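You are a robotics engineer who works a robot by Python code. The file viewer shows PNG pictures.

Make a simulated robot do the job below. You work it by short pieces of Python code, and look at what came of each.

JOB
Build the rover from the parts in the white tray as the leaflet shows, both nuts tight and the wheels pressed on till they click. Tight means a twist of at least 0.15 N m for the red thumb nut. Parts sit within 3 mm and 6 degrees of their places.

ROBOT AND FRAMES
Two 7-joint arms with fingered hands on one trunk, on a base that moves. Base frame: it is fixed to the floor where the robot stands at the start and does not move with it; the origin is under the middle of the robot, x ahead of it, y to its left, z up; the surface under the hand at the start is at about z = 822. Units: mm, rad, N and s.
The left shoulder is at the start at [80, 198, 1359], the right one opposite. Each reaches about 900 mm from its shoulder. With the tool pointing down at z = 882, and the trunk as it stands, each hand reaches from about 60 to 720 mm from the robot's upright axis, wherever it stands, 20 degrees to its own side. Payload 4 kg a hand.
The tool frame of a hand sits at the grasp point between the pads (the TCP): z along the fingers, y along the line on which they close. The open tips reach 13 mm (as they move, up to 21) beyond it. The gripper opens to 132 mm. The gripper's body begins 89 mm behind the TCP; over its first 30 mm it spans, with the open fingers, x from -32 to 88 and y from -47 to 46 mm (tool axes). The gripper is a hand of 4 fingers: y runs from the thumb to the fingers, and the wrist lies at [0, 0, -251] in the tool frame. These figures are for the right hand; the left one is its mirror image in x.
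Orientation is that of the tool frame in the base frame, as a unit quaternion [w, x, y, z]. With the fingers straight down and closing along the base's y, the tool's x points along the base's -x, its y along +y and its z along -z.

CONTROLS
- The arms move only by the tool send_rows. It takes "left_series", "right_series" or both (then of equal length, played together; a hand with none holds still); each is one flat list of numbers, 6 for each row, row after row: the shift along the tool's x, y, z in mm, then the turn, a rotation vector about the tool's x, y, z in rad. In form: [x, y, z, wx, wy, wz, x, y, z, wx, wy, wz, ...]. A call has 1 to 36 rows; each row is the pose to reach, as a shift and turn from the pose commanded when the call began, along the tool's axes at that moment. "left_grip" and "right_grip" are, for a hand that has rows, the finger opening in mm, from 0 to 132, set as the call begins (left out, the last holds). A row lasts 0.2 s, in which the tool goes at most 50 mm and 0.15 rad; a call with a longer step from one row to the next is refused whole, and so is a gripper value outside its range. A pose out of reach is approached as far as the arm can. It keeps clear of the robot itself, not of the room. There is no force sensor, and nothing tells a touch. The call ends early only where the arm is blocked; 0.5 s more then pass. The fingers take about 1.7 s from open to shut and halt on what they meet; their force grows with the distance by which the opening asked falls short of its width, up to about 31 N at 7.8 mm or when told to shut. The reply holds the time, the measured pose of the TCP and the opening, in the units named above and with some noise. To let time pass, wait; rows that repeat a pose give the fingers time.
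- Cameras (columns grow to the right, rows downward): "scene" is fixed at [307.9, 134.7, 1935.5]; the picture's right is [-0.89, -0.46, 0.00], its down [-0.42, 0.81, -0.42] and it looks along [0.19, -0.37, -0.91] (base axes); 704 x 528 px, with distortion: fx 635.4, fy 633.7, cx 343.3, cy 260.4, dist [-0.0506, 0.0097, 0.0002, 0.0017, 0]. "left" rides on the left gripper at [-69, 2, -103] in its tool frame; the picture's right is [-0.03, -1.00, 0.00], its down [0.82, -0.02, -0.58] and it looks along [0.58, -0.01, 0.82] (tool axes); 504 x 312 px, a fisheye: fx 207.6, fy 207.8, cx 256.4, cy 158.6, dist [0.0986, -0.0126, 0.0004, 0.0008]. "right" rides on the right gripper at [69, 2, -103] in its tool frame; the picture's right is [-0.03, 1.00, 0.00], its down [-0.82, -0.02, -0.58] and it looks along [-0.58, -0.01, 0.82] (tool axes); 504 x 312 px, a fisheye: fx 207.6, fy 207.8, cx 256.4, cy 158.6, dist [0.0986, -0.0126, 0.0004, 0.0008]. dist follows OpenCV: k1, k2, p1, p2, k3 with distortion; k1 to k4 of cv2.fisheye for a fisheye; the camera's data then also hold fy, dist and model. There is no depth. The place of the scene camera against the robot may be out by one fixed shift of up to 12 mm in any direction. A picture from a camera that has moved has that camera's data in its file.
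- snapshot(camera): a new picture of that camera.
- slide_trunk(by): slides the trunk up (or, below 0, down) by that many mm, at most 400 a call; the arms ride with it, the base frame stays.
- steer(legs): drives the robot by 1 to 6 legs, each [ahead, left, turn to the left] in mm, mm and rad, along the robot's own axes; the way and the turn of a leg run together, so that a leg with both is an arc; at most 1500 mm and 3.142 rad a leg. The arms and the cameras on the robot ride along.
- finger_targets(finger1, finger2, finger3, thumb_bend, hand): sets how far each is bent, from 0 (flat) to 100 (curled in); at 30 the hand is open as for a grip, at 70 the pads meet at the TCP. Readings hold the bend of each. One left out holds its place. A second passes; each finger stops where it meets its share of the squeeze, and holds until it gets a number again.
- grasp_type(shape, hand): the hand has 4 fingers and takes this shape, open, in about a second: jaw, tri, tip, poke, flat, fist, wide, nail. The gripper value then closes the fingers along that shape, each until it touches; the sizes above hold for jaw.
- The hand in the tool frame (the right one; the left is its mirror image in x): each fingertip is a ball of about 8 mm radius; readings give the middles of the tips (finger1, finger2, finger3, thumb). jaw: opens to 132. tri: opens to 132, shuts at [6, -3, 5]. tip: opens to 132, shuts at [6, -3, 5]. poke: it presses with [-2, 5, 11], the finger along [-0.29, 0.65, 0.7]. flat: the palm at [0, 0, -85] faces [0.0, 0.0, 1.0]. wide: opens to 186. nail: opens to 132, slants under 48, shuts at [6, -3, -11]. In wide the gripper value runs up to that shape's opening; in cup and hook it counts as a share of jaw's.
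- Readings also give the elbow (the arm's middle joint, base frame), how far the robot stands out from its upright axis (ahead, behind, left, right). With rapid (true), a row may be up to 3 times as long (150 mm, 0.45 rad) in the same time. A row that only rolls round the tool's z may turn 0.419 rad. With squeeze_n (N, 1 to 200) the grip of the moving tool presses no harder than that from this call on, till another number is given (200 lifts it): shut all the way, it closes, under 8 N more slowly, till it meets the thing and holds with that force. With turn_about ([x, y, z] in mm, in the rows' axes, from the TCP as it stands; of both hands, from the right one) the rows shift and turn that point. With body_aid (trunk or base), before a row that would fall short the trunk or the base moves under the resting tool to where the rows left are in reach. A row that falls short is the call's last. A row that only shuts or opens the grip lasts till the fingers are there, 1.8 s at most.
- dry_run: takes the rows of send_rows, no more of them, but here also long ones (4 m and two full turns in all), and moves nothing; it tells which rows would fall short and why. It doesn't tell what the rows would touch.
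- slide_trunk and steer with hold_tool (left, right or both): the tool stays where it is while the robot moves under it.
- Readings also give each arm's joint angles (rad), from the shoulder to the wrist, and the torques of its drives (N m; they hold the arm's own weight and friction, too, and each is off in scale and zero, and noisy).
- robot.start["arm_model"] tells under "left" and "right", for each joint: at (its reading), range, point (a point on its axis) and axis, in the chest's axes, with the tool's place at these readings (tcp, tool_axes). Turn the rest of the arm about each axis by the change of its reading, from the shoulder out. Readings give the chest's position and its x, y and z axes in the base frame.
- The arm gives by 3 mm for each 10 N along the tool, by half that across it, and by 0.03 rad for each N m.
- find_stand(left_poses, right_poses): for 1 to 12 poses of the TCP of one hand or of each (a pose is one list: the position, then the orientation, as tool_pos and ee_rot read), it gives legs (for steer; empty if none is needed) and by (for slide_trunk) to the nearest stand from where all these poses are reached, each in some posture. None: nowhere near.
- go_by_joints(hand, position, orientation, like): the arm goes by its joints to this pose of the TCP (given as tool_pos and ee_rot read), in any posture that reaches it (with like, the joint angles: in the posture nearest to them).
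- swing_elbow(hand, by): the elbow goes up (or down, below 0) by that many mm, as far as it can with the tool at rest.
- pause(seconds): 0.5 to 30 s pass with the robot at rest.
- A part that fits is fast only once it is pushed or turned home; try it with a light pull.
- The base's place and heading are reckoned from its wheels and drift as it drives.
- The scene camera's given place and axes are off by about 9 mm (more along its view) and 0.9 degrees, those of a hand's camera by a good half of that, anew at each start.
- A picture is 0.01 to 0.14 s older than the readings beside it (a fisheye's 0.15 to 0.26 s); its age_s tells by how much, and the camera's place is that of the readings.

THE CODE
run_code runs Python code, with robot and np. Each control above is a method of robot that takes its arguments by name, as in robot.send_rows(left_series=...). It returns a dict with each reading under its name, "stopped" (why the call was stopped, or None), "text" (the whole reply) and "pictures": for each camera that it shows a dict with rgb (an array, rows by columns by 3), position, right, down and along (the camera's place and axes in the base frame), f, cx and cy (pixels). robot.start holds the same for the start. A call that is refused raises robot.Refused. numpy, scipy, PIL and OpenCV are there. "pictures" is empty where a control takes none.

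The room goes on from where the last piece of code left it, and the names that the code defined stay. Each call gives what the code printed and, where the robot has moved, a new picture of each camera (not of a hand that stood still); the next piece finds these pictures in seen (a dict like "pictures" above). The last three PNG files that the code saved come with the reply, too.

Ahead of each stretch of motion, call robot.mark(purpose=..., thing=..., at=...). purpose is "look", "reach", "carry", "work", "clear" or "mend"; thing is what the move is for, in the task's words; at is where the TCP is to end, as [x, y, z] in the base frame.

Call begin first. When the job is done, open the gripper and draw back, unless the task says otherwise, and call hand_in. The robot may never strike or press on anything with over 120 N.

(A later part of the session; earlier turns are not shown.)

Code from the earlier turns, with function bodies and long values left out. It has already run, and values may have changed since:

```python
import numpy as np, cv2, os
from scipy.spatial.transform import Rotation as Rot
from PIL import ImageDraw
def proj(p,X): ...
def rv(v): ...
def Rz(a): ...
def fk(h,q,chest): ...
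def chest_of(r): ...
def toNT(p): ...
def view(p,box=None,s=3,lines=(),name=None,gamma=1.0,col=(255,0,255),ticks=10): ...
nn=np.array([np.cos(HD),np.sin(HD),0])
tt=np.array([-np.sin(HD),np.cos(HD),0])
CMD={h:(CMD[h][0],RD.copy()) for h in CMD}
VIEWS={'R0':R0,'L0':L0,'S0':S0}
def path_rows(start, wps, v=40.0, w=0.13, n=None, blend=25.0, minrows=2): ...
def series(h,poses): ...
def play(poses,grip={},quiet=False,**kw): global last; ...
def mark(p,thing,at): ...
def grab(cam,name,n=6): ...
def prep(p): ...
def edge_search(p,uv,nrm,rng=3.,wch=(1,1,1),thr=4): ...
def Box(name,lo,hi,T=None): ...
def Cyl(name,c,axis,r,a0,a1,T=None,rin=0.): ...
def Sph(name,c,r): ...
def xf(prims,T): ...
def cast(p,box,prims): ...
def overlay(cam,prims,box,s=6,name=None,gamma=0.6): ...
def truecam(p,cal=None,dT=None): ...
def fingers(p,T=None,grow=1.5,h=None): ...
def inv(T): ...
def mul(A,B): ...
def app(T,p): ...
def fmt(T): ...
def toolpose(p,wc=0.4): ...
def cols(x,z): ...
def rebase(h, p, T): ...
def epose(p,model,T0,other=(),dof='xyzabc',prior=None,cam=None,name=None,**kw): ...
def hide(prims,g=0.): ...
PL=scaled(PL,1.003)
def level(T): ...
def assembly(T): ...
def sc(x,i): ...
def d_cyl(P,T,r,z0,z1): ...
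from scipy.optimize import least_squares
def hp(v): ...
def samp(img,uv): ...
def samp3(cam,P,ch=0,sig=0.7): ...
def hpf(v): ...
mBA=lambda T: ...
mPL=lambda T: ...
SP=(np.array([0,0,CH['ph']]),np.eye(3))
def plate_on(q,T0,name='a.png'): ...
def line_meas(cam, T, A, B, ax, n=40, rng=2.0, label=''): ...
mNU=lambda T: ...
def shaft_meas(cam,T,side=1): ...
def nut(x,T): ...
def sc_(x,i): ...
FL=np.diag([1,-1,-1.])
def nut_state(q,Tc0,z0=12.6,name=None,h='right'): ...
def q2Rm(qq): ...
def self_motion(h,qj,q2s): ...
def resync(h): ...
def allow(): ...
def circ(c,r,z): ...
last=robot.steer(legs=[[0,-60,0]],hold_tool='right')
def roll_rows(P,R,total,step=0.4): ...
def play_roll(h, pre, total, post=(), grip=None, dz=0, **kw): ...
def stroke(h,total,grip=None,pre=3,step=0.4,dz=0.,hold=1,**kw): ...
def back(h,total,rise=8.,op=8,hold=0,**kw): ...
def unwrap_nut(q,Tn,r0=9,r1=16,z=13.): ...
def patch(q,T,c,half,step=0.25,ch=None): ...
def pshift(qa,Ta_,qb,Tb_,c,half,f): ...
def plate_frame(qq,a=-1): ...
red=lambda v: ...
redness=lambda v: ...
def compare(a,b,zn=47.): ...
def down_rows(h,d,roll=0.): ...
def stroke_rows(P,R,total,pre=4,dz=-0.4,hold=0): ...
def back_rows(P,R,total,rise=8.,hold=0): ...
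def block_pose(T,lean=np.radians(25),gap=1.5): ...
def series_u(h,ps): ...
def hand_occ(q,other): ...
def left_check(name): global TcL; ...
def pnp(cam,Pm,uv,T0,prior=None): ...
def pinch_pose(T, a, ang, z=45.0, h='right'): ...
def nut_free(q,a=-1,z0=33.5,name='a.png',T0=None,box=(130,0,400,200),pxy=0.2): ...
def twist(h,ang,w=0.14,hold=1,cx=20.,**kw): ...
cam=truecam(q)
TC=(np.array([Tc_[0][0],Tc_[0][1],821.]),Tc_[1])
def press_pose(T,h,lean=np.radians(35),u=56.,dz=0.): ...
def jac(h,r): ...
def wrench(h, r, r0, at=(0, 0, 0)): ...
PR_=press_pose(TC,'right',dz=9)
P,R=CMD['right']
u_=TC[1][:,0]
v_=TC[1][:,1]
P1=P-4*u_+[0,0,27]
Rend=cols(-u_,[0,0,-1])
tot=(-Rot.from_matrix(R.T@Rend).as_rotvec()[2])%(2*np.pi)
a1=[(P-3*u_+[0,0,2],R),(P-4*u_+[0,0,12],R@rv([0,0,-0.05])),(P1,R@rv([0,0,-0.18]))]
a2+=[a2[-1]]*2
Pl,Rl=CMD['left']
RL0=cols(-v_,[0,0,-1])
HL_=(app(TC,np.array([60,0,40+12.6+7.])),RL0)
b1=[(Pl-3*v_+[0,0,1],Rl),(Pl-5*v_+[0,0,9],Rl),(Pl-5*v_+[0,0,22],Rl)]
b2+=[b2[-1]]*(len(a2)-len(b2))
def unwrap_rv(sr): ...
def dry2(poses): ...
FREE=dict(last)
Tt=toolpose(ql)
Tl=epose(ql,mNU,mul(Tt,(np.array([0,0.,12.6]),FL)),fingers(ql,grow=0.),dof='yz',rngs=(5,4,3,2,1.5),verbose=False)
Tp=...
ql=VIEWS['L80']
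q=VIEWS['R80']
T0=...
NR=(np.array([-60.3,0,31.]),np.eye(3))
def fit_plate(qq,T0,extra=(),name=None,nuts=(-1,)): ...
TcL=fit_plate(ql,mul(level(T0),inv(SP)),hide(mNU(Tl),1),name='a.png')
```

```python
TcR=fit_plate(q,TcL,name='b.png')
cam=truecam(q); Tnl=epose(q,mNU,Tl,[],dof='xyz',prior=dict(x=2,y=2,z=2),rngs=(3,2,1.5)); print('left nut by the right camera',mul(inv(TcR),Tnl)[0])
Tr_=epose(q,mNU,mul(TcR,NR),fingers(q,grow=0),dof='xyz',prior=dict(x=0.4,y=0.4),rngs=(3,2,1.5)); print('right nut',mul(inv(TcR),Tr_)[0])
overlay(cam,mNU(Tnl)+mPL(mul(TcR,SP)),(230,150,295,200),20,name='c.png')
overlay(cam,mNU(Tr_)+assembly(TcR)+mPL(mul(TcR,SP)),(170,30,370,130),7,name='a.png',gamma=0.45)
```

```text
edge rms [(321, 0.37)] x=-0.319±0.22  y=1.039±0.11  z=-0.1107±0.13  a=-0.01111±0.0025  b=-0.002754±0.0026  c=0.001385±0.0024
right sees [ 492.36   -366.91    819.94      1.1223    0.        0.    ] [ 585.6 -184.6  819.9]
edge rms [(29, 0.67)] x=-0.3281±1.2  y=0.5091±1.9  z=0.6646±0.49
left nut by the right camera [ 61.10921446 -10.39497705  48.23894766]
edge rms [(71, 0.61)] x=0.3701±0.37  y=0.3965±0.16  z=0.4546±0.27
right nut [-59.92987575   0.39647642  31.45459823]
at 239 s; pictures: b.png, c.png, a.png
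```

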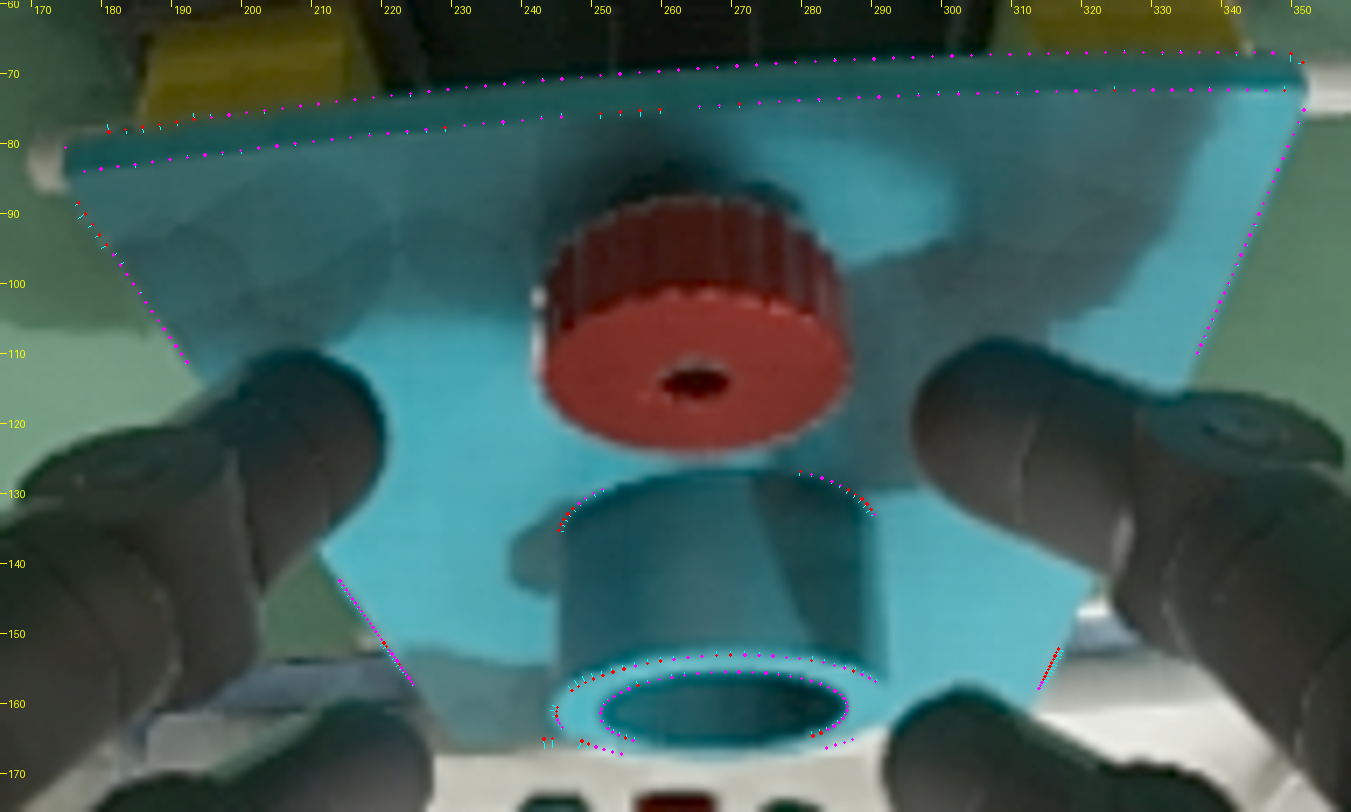

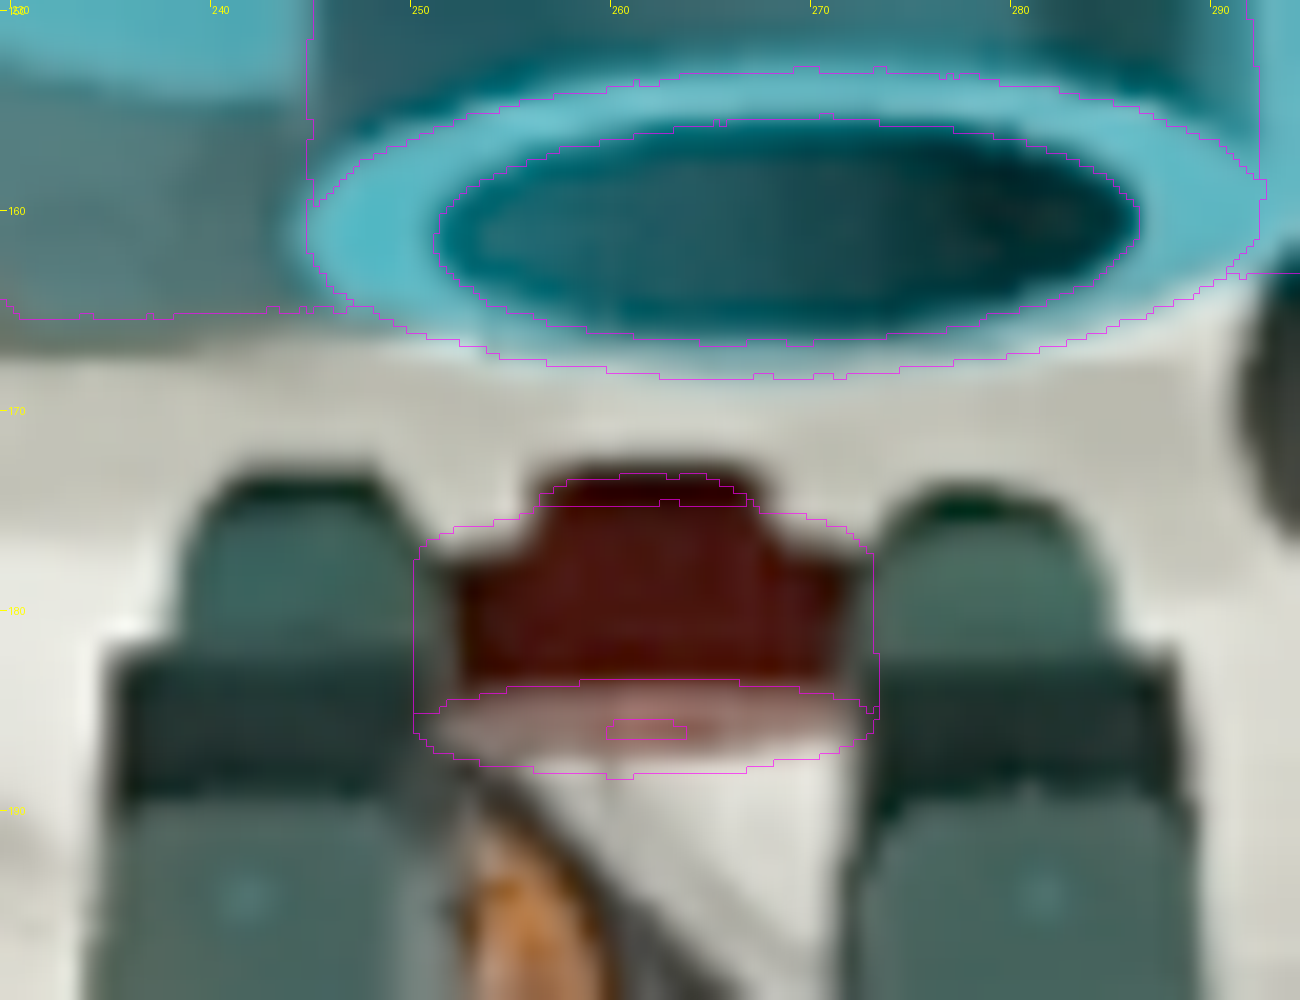

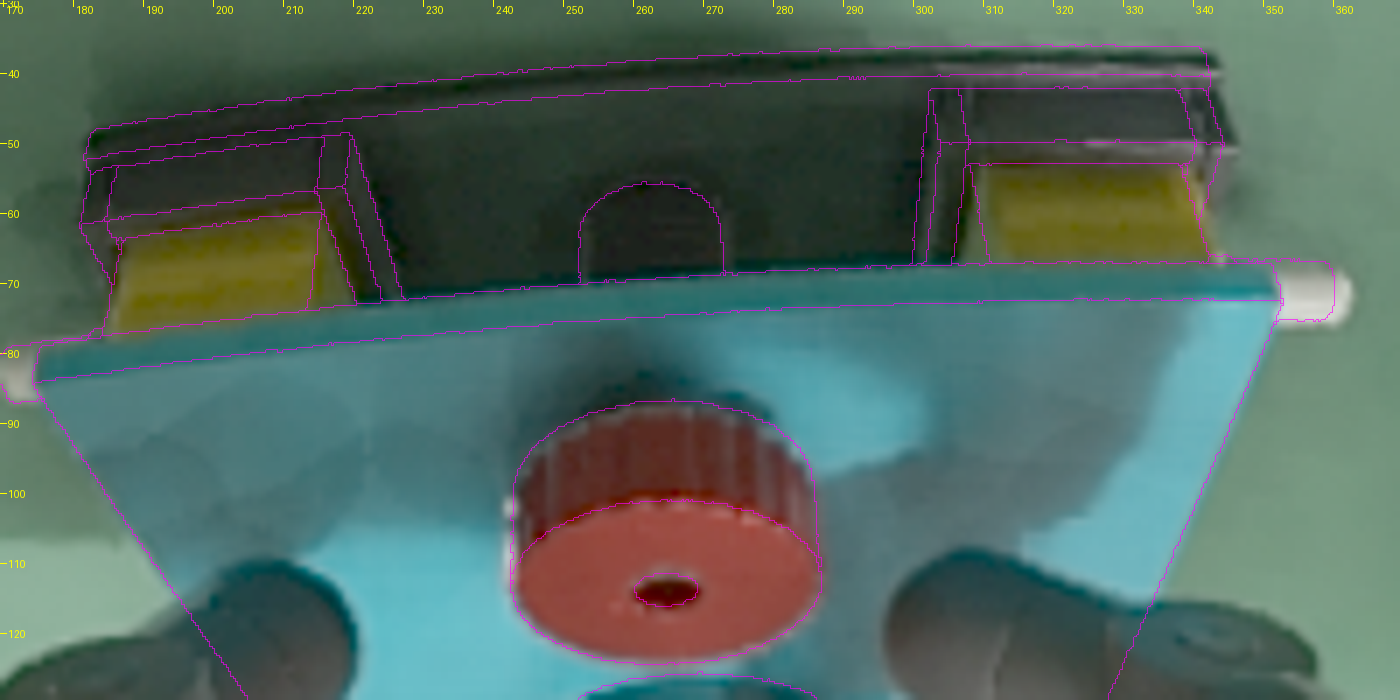

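```python
NU=dict(nr=12.8,nh=13.,ni=2.6,n0=4.,nb=6.3)
TC=(np.array([493.0,-367.0,821.]),Rz(1.128))
Cr=rebase('right',q,press_pose(TcR,'right',dz=-5.5))
print(toNT(Cr[0]-CMD['right'][0]))
Pl,Rl=CMD['left']; Cl=(Pl+TcL[1]@[-0.1,10.3,-2.0],Rz(0.08)@Rl)
a=path_rows(CMD['right'],[(Cr[0]+[0,0,9],Cr[1]),Cr],v=3,blend=1,n=7); b=path_rows(CMD['left'],[Cl],n=5)
mark('work','rover',Cr[0])
play({'right':a+[a[-1]]*2,'left':b})
print(wrench('right',last,FREE,(18,0,5)),last['right_fingertips'],last['right_joint torques'])
q=grab('right','R81'); ql=grab('left','L81'); Tt=toolpose(ql)
Tl=epose(ql,mNU,mul(Tt,(np.array([0,0.,12.6]),FL)),fingers(ql,grow=0.),dof='yz',rngs=(5,4,3,2,1.5),verbose=False); print('left nut in tool',mul(inv(Tt),Tl)[0])
TcL=fit_plate(ql,TcL,hide(mNU(Tl),1),name='a.png'); print('nut in chassis',mul(inv(TcL),Tl)[0])
try: shaft_meas(truecam(ql),TcL)
except Exception as e: print(e)
TcR=fit_plate(q,TcR); print('ball',app(inv(TcR),app(toolpose(q),np.array([18,0,5.]))))
view(q,(170,40,350,220),7,name='b.png',gamma=0.5)
```

```text
[ -4.76376135  -0.24444306 -15.15386533]
right NT [ 581.8 -228.9  876. ] err [1.  0.  8.9] rot [-0.002  0.001 -0.007] open 43.6 q [ 0.25 -0.47  0.8   1.47  1.49 -2.33 -2.25]
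left NT [ 593.4 -125.9  877.9] err [-0.9 -0.5 -0.7] rot [ 0.     0.    -0.001] open 0.0 q [-0.6  -0.4   1.41  0.68  0.71 -2.09 -0.37]
t 241.3 stopped None chest z 1342.4
[  5.3  -4.  -25.3] [[18.4, 30.8, 4.8], [-18.4, 29.7, 4.2], [-17.9, -30.0, 4.6], [16.9, -30.5, 5.2]] [0.86, 0.25, 2.08, -0.72, -3.2, -2.18, -0.25]
left nut in tool [ 0.         -0.52304618 13.65895543]
edge rms [(59, 0.23)] x=-1.129±0.48  y=-0.7774±0.41  z=-1.782±0.97  a=-0.01997±0.017  b=-0.001497±0.0045  c=-0.000271±0.0045
left sees [ 493.67   -368.41    818.27      1.1135    0.        0.    ] [ 587.4 -185.6  818.3]
nut in chassis [61.30519042  1.66767987 45.96546172]
expected non-empty vector for x
edge rms [(280, 0.37)] x=-0.1417±0.24  y=-0.05239±0.12  z=0.2473±0.13  a=0.002941±0.003  b=-0.003282±0.0027  c=6.384e-05±0.0024
right sees [ 492.35   -367.06    820.19      1.1253    0.        0.    ] [ 585.7 -184.7  820.2]
ball [-55.98638889  -1.37507438  42.04072845]
at 241 s; pictures: scene, right, left, a.png, b.png
```

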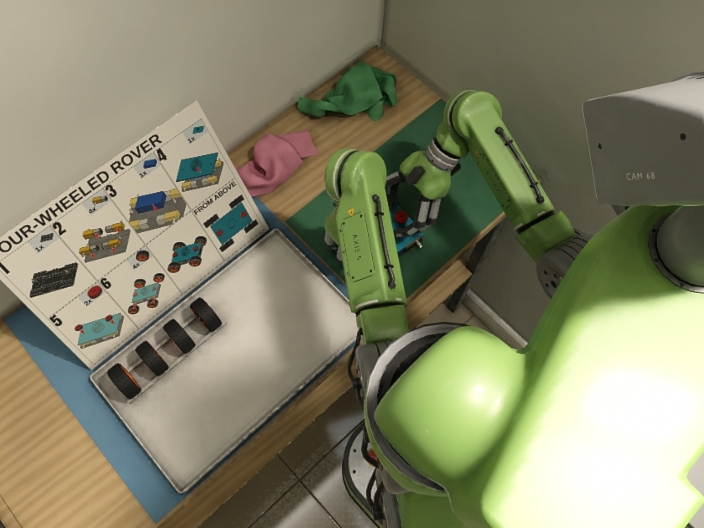

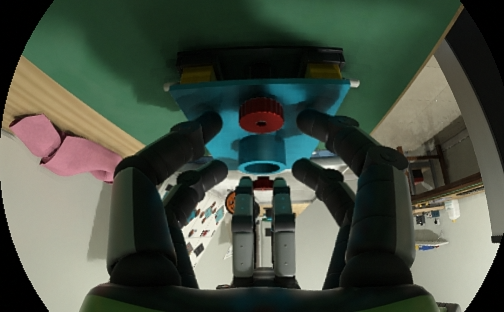

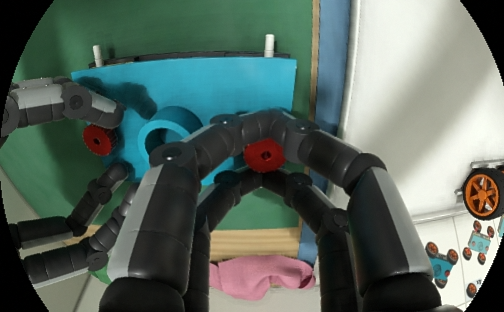

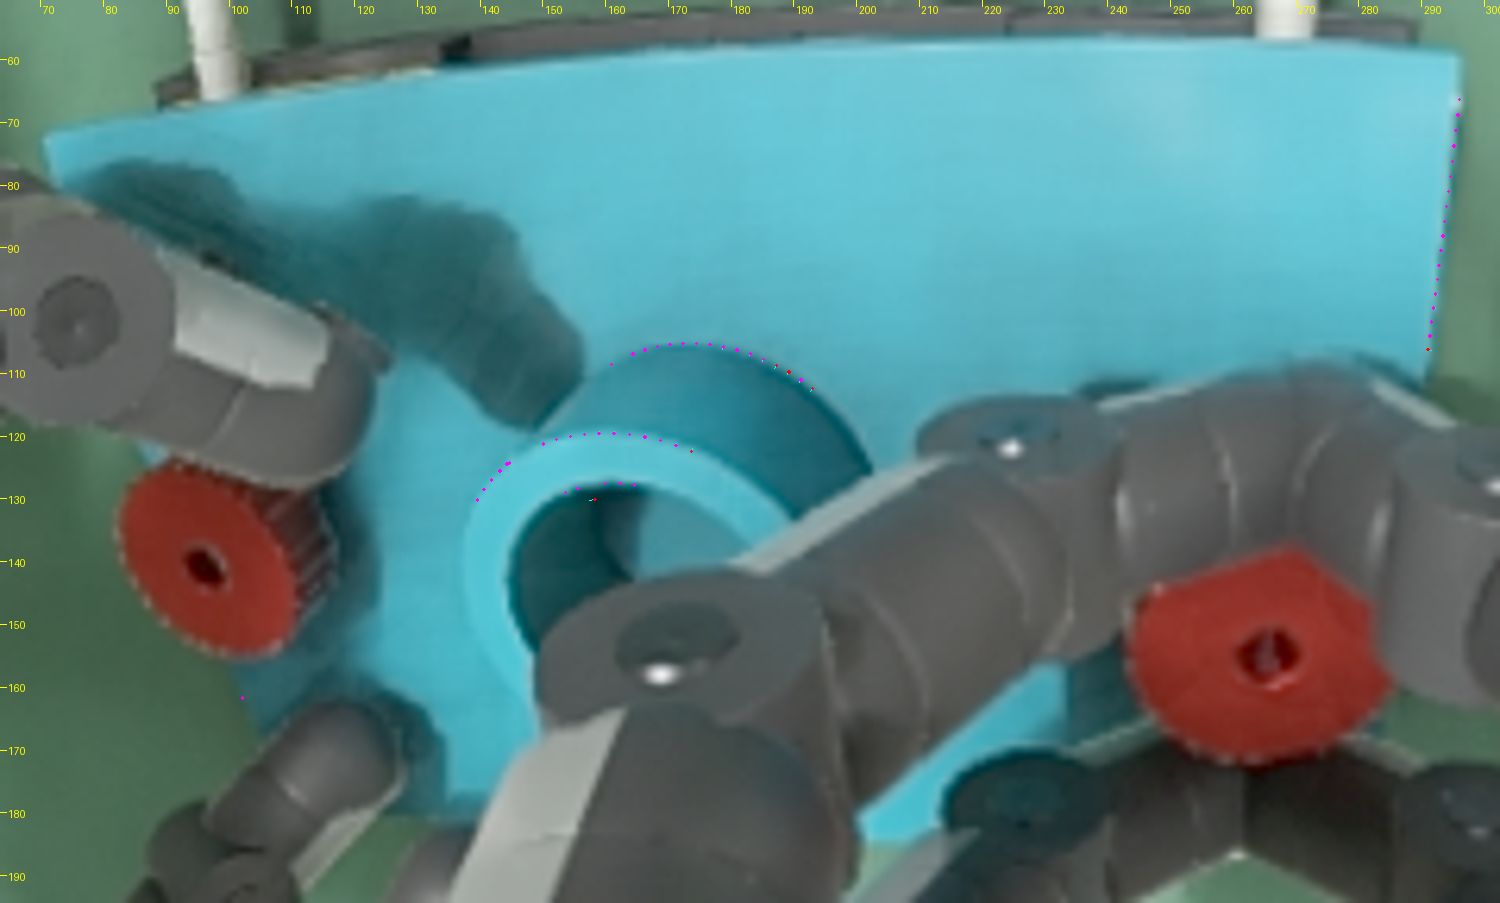

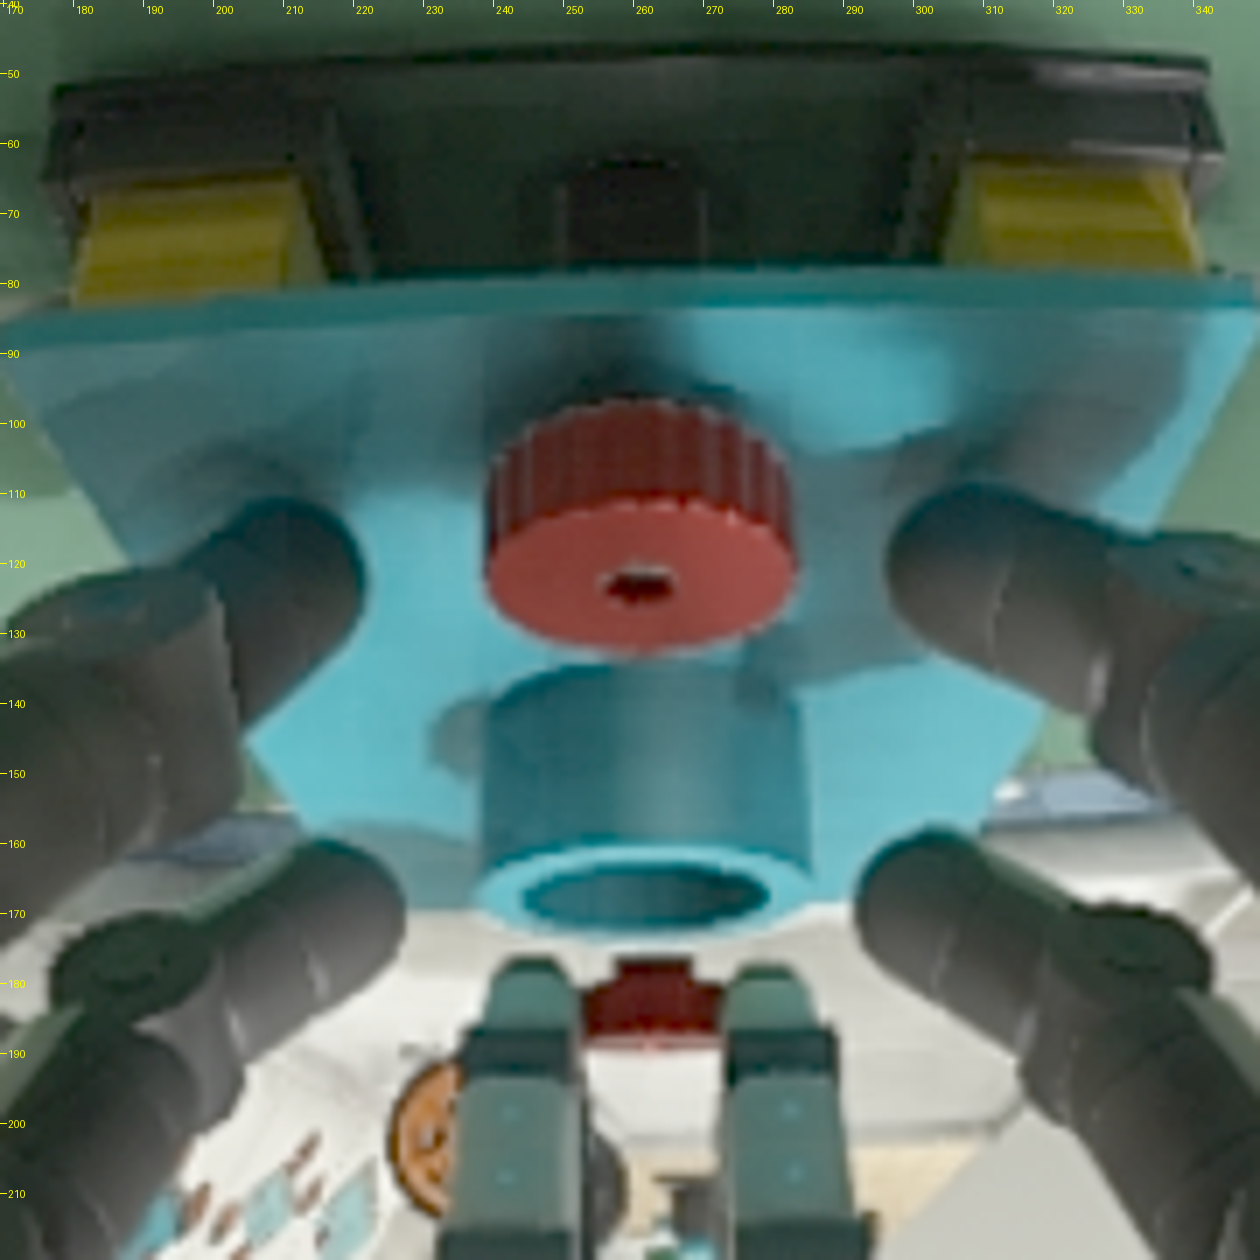

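```python
def mPT(T): return xf([Box('plate',(-PL['pL'],-PL['pW'],3.0),(PL['pL'],PL['pW'],4.0)),Cyl('knob',(0,0,0),2,PL['kr'],4.,PL['kh'],rin=PL['ki'])],T)
def fit_plate(qq,T0,extra=(),name=None,nuts=(-1,),thin=True,rngs=(5,4,3,2,1.5)):
    oh='left' if qq['cam']=='right' else 'right'
    occ=fingers(qq)+hand_occ(qq,oh)+list(extra)
    for a in nuts: occ+=hide(mNU(mul(T0,(np.array([a*60.3,0,31.]),np.eye(3)))),2)
    Tp=epose(qq,mPT if thin else mPL,mul(T0,SP),occ,prior=dict(b=0.005,c=0.005),rngs=rngs,name=name,**(dict(iso=0.0) if thin else {})); T=mul(level(Tp),inv(SP)); print(qq['cam'],'sees',fmt(T),toNT(T[0]).round(1)); return T
T80=(np.array([493.44,-367.06,820.05]),Rz(1.1334))
Tl80=mul(toolpose(VIEWS['L80']),(np.array([0,-0.6,13.5]),FL))
Ta=fit_plate(VIEWS['L80'],T80,hide(mNU(Tl80),1)); print(mul(inv(Ta),Tl80)[0])
TcL=fit_plate(ql,T80,hide(mNU(Tl),1),name='a.png'); print('nut in chassis',mul(inv(TcL),Tl)[0]); shaft_meas(truecam(ql),TcL)
# where the left stud stands in the plate, from the earlier close view
q9=VIEWS['L79']; T9=fit_plate(q9,(np.array([499.28,-368.96,820.1]),Rz(1.0545)))
mST=lambda T:xf([Cyl('stud',(0,0,0),2,2.5,30.8,38.5),Sph('stud',(0,0,37.7),2.5)],T)
overlay(truecam(q9),mST(mul(T9,(np.array([60,0,0.]),np.eye(3))))+mPL(mul(T9,SP)),(365,0,410,45),22,name='b.png')
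cam=truecam(q); Tnl=epose(q,mNU,Tl,[],dof='xyz',prior=dict(x=1,y=1,z=2),rngs=(3,2,1.5)); print('left nut by the right camera',mul(inv(TcR),Tnl)[0])
```

```text
numpy/_core/fromnumeric.py:3860: RuntimeWarning: Mean of empty slice.
  return _methods._mean(a, axis=axis, dtype=dtype,
numpy/_core/_methods.py:144: RuntimeWarning: invalid value encountered in scalar divide
  ret = ret.dtype.type(ret / rcount)
edge rms [(0, nan)] x=0±0  y=0±0  z=0±0  a=0±0  b=0±0.005  c=0±0.005
left sees [ 493.44   -367.06    820.05      1.1334    0.        0.    ] [ 586.7 -184.4  820. ]
[ 60.08278056 -10.31565862  47.42197989]
edge rms [(0, nan)] x=0±0  y=0±0  z=0±0  a=0±0  b=0±0.005  c=0±0.005
left sees [ 493.44   -367.06    820.05      1.1334    0.        0.    ] [ 586.7 -184.4  820. ]
nut in chassis [60.19929193 -0.33085816 44.18471446]
tip1 offset -0.19 slope -0.0993 rms 0.09 n 10
A1 offset -0.51 slope 0.0508 rms 0.06 n 10
B1 offset -0.65 slope -0.0489 rms 0.02 n 10
tip-1 offset 1.14 slope 0.0521 rms 0.03 n 10
A-1 offset -0.72 slope -0.0118 rms 0.09 n 10
B-1 offset -0.78 slope -0.0016 rms 0.34 n 10
edge rms [(0, nan)] x=0±0  y=0±0  z=0±0  a=0±0  b=0±0.005  c=0±0.005
left sees [ 499.28   -368.96    820.1       1.0545    0.        0.    ] [ 592.8 -184.2  820.1]
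edge rms [(24, 0.37)] x=-0.1672±0.81  y=0.1696±0.99  z=2.725±0.33
left nut by the right camera [60.83316794 -0.65552633 46.77192865]
at 241 s; pictures: a.png, b.png
```

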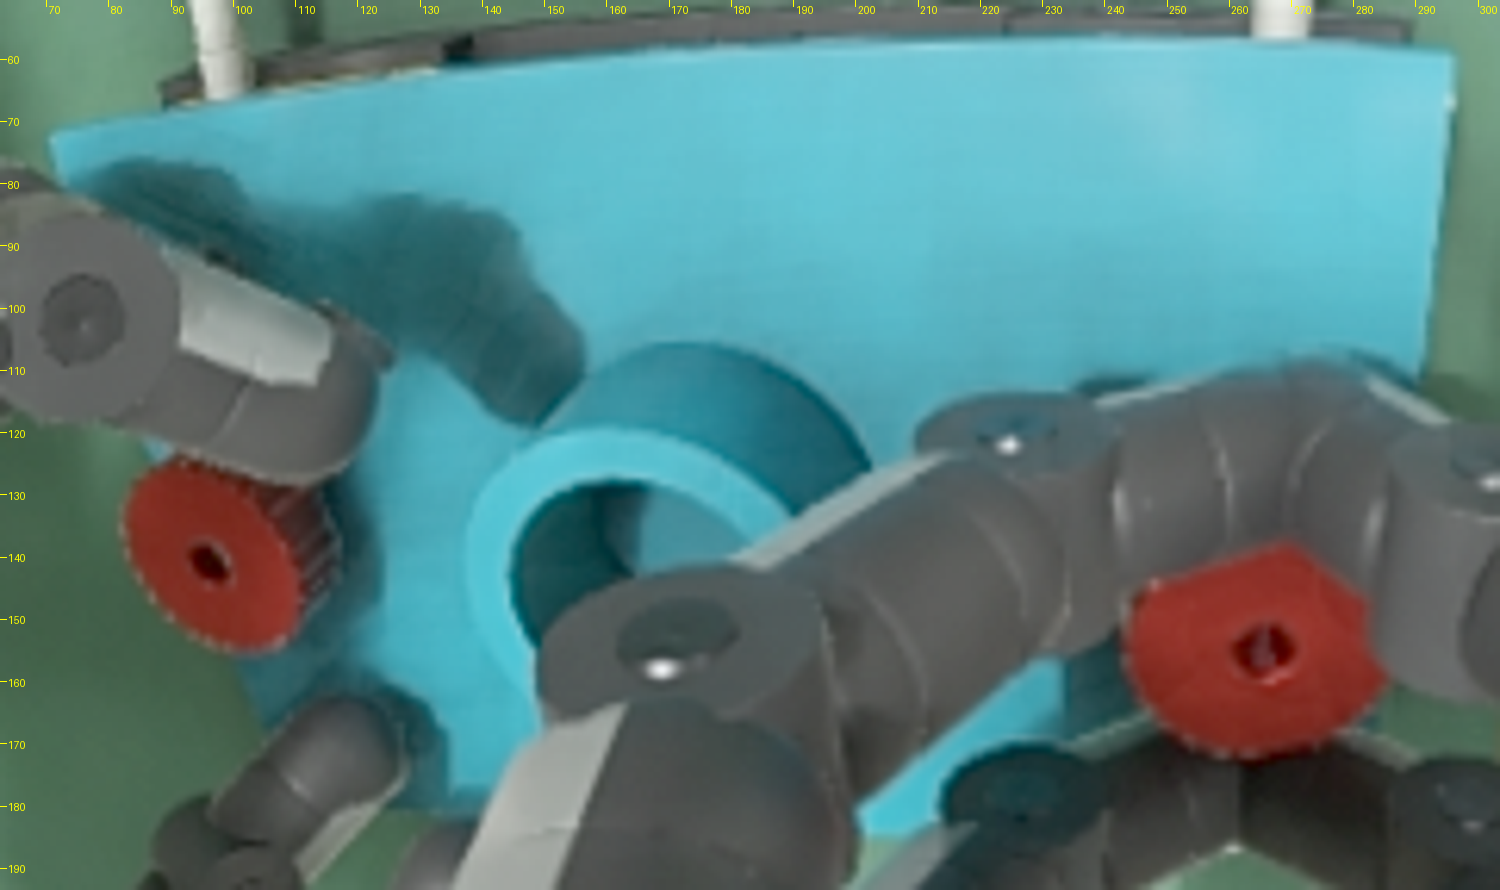

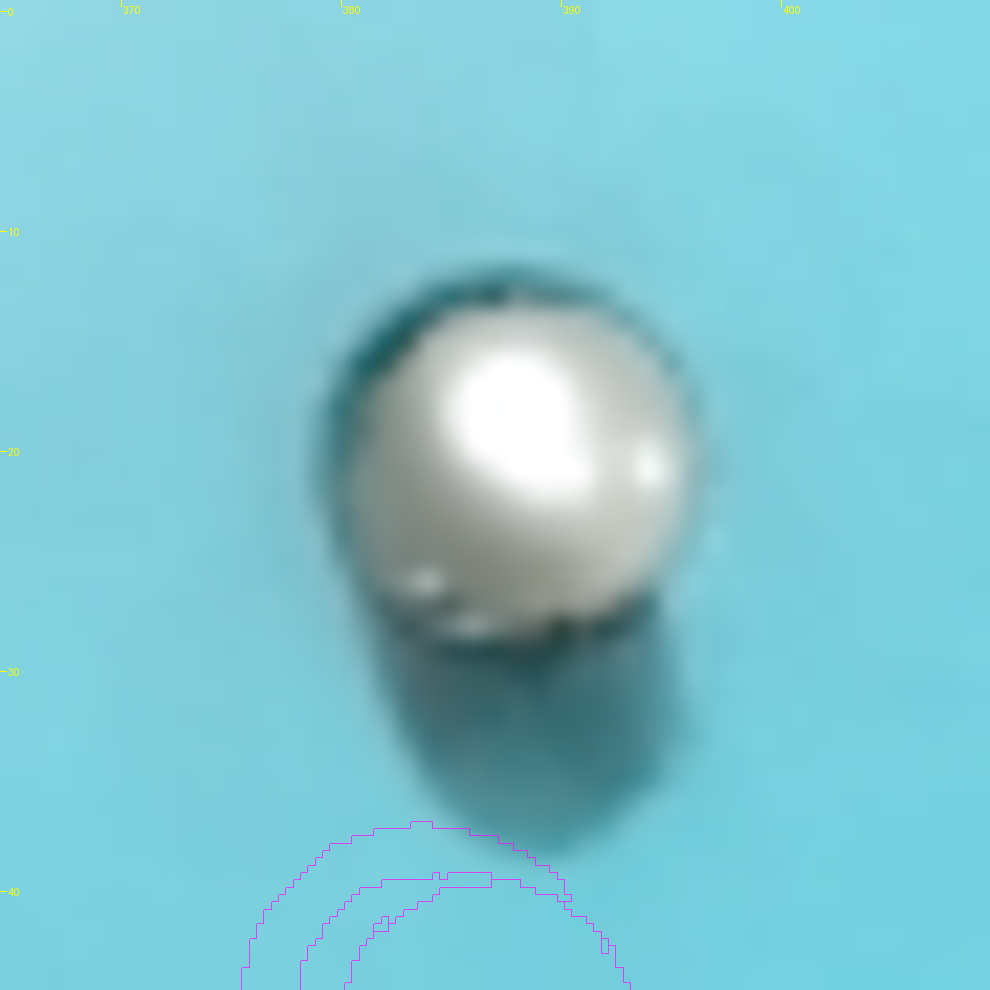

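```python
def segfit(qq,T0,segs,occ=None,prior=(50,50,50,1,0.004,0.004),rngs=(4,3,2,1.5),name=None,box=None,cam=None,ret=False):
    # segs: list of (n,3) polylines in the model frame; pose by edge search along them
    cam=cam or truecam(qq); Pm=np.concatenate(segs); Tg=np.concatenate([np.gradient(s_,axis=0) for s_ in segs])
    TT=lambda x:(T0[0]+T0[1]@x[:3],T0[1]@rv([x[4],x[5],x[3]])); x=np.zeros(6); H_,W_=cam['rgb'].shape[:2]
    mask=None
    if occ:
        lab,_,_=cast(cam,(0,0,W_,H_),occ); lab=np.asarray(lab); f_=lab.shape[0]//H_; bgv=np.bincount((lab.ravel()-lab.min()).astype(int)).argmax()+lab.min(); mask=(lab!=bgv)[::f_,::f_]
    for rng in rngs:
        T=TT(x); Pw=Pm@T[1].T+T[0]; uv=proj(cam,Pw); tg=proj(cam,Pw+Tg@T[1].T*1e-2)-uv; tg/=np.linalg.norm(tg,axis=1)[:,None]; nr=np.stack([-tg[:,1],tg[:,0]],1)
        ins=(uv[:,0]>3)&(uv[:,0]<W_-4)&(uv[:,1]>3)&(uv[:,1]<H_-4)
        if mask is not None: ins&=~mask[np.clip(uv[:,1].round().astype(int),0,H_-1),np.clip(uv[:,0].round().astype(int),0,W_-1)]
        e,ok,g=edge_search(cam,uv,nr,rng); ok&=ins
        def f(x):
            T=TT(x); return np.r_[((proj(cam,Pm[ok]@T[1].T+T[0])-e[ok])*nr[ok]).sum(1),0.6*x/np.array(prior)]
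        r=least_squares(f,x,loss='soft_l1',f_scale=0.3,x_scale=[1,1,1,.01,.01,.01]); x=r.x
    print('segfit n',ok.sum(),'rms %.2f'%np.sqrt(np.mean(r.fun[:-6]**2)),x.round(4))
    if name:
        T=TT(x); uv=proj(cam,Pm@T[1].T+T[0]); b=box or (max(0,uv[ok,0].min()-10),max(0,uv[ok,1].min()-10),min(W_,uv[ok,0].max()+10),min(H_,uv[ok,1].max()+10)); b=[int(v) for v in b]; s_=min(1500/(b[2]-b[0]),1100/(b[3]-b[1]))
        I=view(cam,b,s_,gamma=0.6); D=ImageDraw.Draw(I)
        for p_,e_ in zip(uv[ok],e[ok]):
            a_=(p_-b[:2]+0.5)*s_; c_=(e_-b[:2]+0.5)*s_; D.line([tuple(a_),tuple(c_)],fill=(0,255,255)); D.ellipse([a_[0]-1.2,a_[1]-1.2,a_[0]+1.2,a_[1]+1.2],fill=(255,0,255))
        I.save(name)
    return TT(x)
def Ln(A,B,n=None):
    A=np.array(A,float);B=np.array(B,float); n=n or max(4,int(np.linalg.norm(B-A)/2)); return A+(B-A)*np.linspace(0,1,n)[:,None]
def Ci(c,r,ax=2,a0=0,a1=360,n=None):
    a=np.radians(np.linspace(a0,a1,n or max(8,int(r*np.radians(a1-a0)/2)))); o=np.zeros((len(a),3)); i,j=[(1,2),(2,0),(0,1)][ax]; o[:,i]=r*np.cos(a); o[:,j]=r*np.sin(a); return o+np.array(c,float)
def plate_segs(camc):
    L,W=PL['pL'],PL['pW']; zt=30.8; out=[]
    for s_ in(1,-1):
        z=zt-3.0 if s_*camc[1]>W else zt; out.append(Ln((-L+3,s_*W,z),(L-3,s_*W,z)))
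        z=zt-3.0 if s_*camc[0]>L else zt; out.append(Ln((s_*L,-W+3,z),(s_*L,W-3,z)))
    return out+[Ci((0,0,53.6),PL['kr']),Ci((0,0,53.6),PL['ki'])]
def fit_plate(qq,T0,extra=(),name=None,rngs=(5,4,3,2,1.5)):
    oh='left' if qq['cam']=='right' else 'right'; camc=app(inv(T0),np.array(truecam(qq)['position']))
    T=segfit(qq,T0,plate_segs(camc),fingers(qq)+hand_occ(qq,oh)+list(extra),rngs=rngs,name=name)
    Tp=level(mul(T,SP)); T=mul(Tp,inv(SP)); print(qq['cam'],'sees',fmt(T),toNT(T[0]).round(1)); return T
Ta=fit_plate(VIEWS['L80'],T80,mNU(Tl80)); print(mul(inv(Ta),Tl80)[0])
TcL=fit_plate(ql,T80,mNU(Tl),name='a.png'); print('nut in chassis',mul(inv(TcL),Tl)[0]); shaft_meas(truecam(ql),TcL);
```

```text
segfit n 147 rms 0.25 [-0.0512 -0.5418 -0.1537 -0.0005 -0.0118  0.0004]
left sees [ 493.63   -367.19    819.89      1.1329    0.        0.    ] [ 586.9 -184.4  819.9]
[ 60.12802008 -10.05993885  47.57756418]
segfit n 117 rms 0.43 [-0.5109 -1.4316 -0.9875 -0.0003 -0.0185 -0.0006]
left sees [ 494.06   -367.93    819.06      1.1331    0.        0.    ] [ 587.6 -185.   819.1]
nut in chassis [60.72691511  0.62129154 45.17684041]
tip1 offset 0.79 slope -0.0012 rms 0.07 n 10
A1 offset 0.01 slope 0.0542 rms 0.05 n 10
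B1 offset -0.02 slope -0.0442 rms 0.02 n 10
Traceback (most recent call last):
  File "code149", line 39, in <module>
    TcL=fit_plate(ql,T80,mNU(Tl),name='a.png'); print('nut in chassis',mul(inv(TcL),Tl)[0]); shaft_meas(truecam(ql),TcL);
                                                                                             ~~~~~~~~~~^^^^^^^^^^^^^^^^^
  File "code103", line 6, in shaft_meas
    out.append([line_meas(cam,T,(a*62.3-1.5,side*62.8,15),(a*62.3+1.5,side*62.8,15),1,n=10,label='tip%d'%a)[1],
                ~~~~~~~~~^^^^^^^^^^^^^^^^^^^^^^^^^^^^^^^^^^^^^^^^^^^^^^^^^^^^^^^^^^^^^^^^^^^^^^^^^^^^^^^^^^
  File "code99", line 10, in line_meas
    c=np.polyfit(L[m],d[m],1); r=d-np.polyval(c,L); m=ok&(np.abs(r)<max(2.5*np.std(r[m]),0.1))
TypeError: expected non-empty vector for x
at 241 s; pictures: a.png
```

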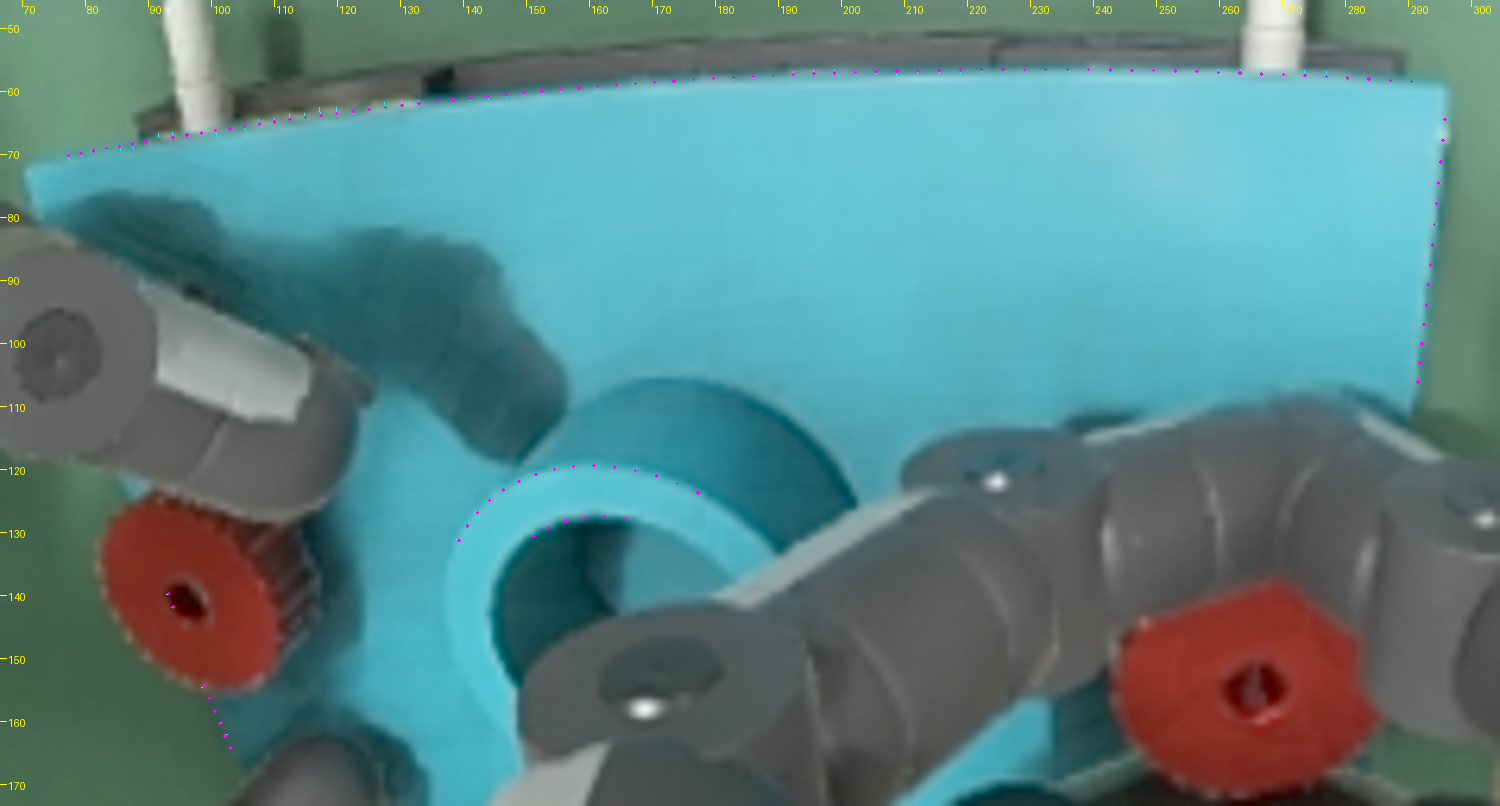

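```python
Pl,Rl=CMD['left']; d=TcL[1]@[-0.8,0.3,0]
b=path_rows(CMD['left'],[(Pl+d+[0,0,-2.5],Rl),(Pl+d+[0,0,-11.5],Rl)],v=2.5,blend=1)
Pr,Rr_=CMD['right']
mark('work','second red thumb nut',b[-1][0])
play({'left':b+[b[-1]]*2,'right':[(Pr+[0,0,1],Rr_),(Pr+[0,0,2],Rr_)]})
print(wrench('right',last,FREE,(18,-30,10)),wrench('left',last,FREE),last['left_fingertips'])
def left_nut(name,z0=13.,img='a.png'):
    global TcL
    ql=grab('left',name); Tt=toolpose(ql)
    Tl=epose(ql,mNU,mul(Tt,(np.array([0,0.,z0]),FL)),fingers(ql,grow=0.),dof='yz',rngs=(5,4,3,2,1.5),verbose=False)
    T=fit_plate(ql,TcL,mNU(Tl)); print('left nut in tool',mul(inv(Tt),Tl)[0].round(2),'in chassis',mul(inv(T),Tl)[0].round(2),'tool',mul(inv(T),Tt)[0].round(2))
    if img: view(ql,(205,95,315,195),10,name=img,gamma=0.6)
    return ql,Tl,T
ql,Tl,T=left_nut('L82')
q=grab('right','R82'); view(q,(225,150,300,205),16,name='b.png',gamma=0.6)
```

```text
left NT [ 593.1 -126.7  868.2] err [-0.9 -0.6  1.1] rot [ 0.     0.    -0.001] open 0.0 q [-0.6  -0.39  1.38  0.68  0.69 -2.05 -0.38]
right NT [ 581.9 -228.9  876.1] err [1.  0.1 7. ] rot [-0.005  0.003 -0.002] open 44.7 q [ 0.24 -0.45  0.77  1.49  1.51 -2.35 -2.23]
t 243.2 stopped None chest z 1342.5
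[  5.   -1.6 -18.4] [-0.7  2.  -0.8] [[-18.0, 0.4, 3.3], [17.9, 2.8, 4.5], [17.6, -2.6, 3.1], [-18.8, -4.7, 5.4]]
segfit n 107 rms 0.54 [ 0.6556  0.3811 -0.8321 -0.0004  0.0016 -0.0049]
left sees [ 493.98   -367.32    818.23      1.1327    0.        0.    ] [ 587.3 -184.4  818.2]
left nut in tool [ 0.   -0.13 13.21] in chassis [58.93 -0.23 36.35] tool [58.8  -0.22 49.56]
at 243 s; pictures: scene, left, a.png, b.png
```

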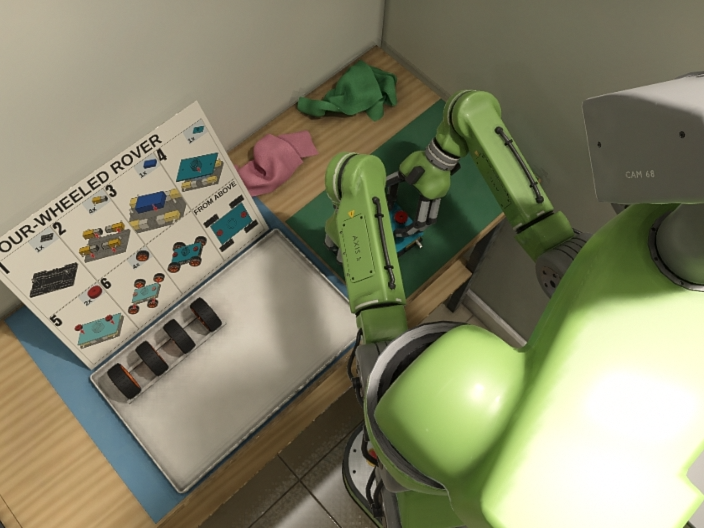

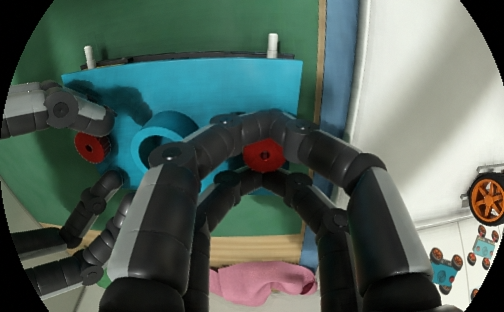

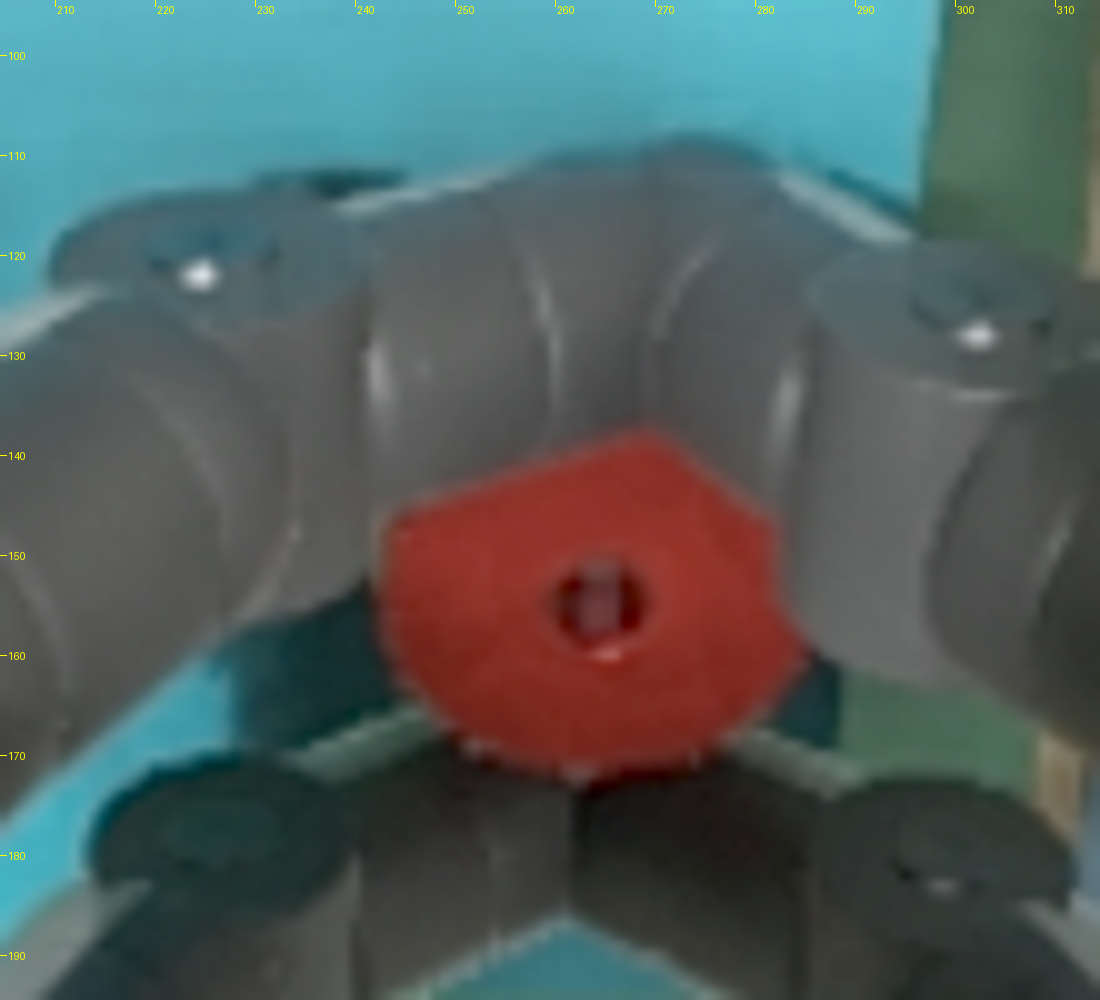

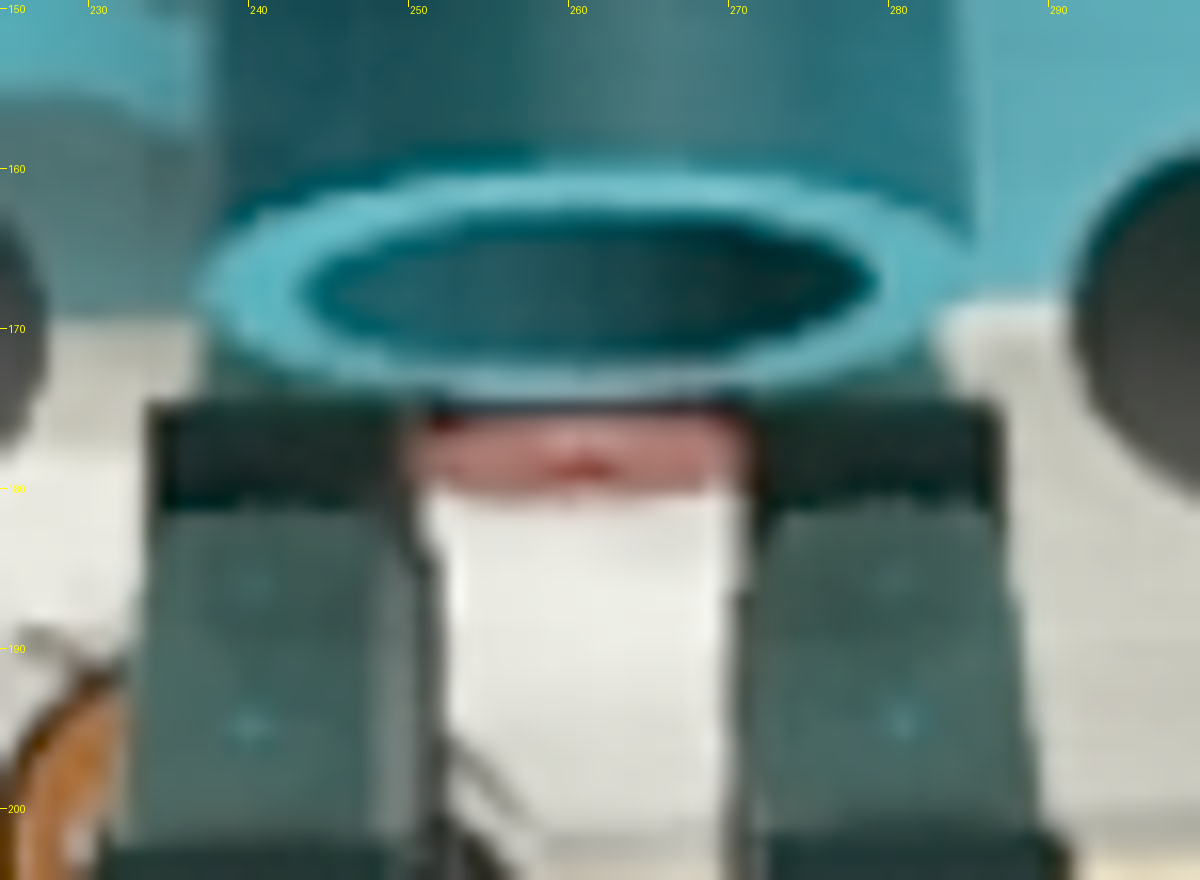

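```python
def nut_height(name,img='b.png'):
    q=VIEWS[name] if name in VIEWS else grab('right',name); cam=truecam(q)
    T=segfit(q,TcR,plate_segs(app(inv(TcR),np.array(cam['position']))),fingers(q)+hand_occ(q,'left')+mNU(mul(TcR,NR)),rngs=(4,3,2,1.5))
    zs=np.arange(38,56,0.25); vs=np.arange(-6,6.1,1.)
    def prof(u):
        Pm=np.array([[u,v,z] for z in zs for v in vs]); c=samp(prep(cam),proj(cam,Pm@T[1].T+T[0])).reshape(len(zs),len(vs),3).mean(1); return c
    c=prof(72.5); g=np.gradient(c[:,1]); i=np.argmax(np.where(zs>42,g,0))
    print(name,'far rim of the nut top at z=%.2f'%(zs[i]+0.25*0.5*(g[i-1]-g[i+1])/(g[i-1]-2*g[i]+g[i+1])),'chassis',fmt(T))
    if img: view(cam,(225,150,300,205),16,name=img,gamma=0.6,lines=[np.array([app(T,p_) for p_ in Ci((60,0,44.8),12.8)])])
    return T
nut_height('R82');
```

```text
segfit n 160 rms 0.28 [-0.6051 -0.4371 -0.0898  0.0015 -0.0028 -0.0024]
R82 far rim of the nut top at z=47.04 chassis [ 492.48   -367.79    820.1       1.1268   -0.0024   -0.0028]
at 243 s; pictures: b.png
```

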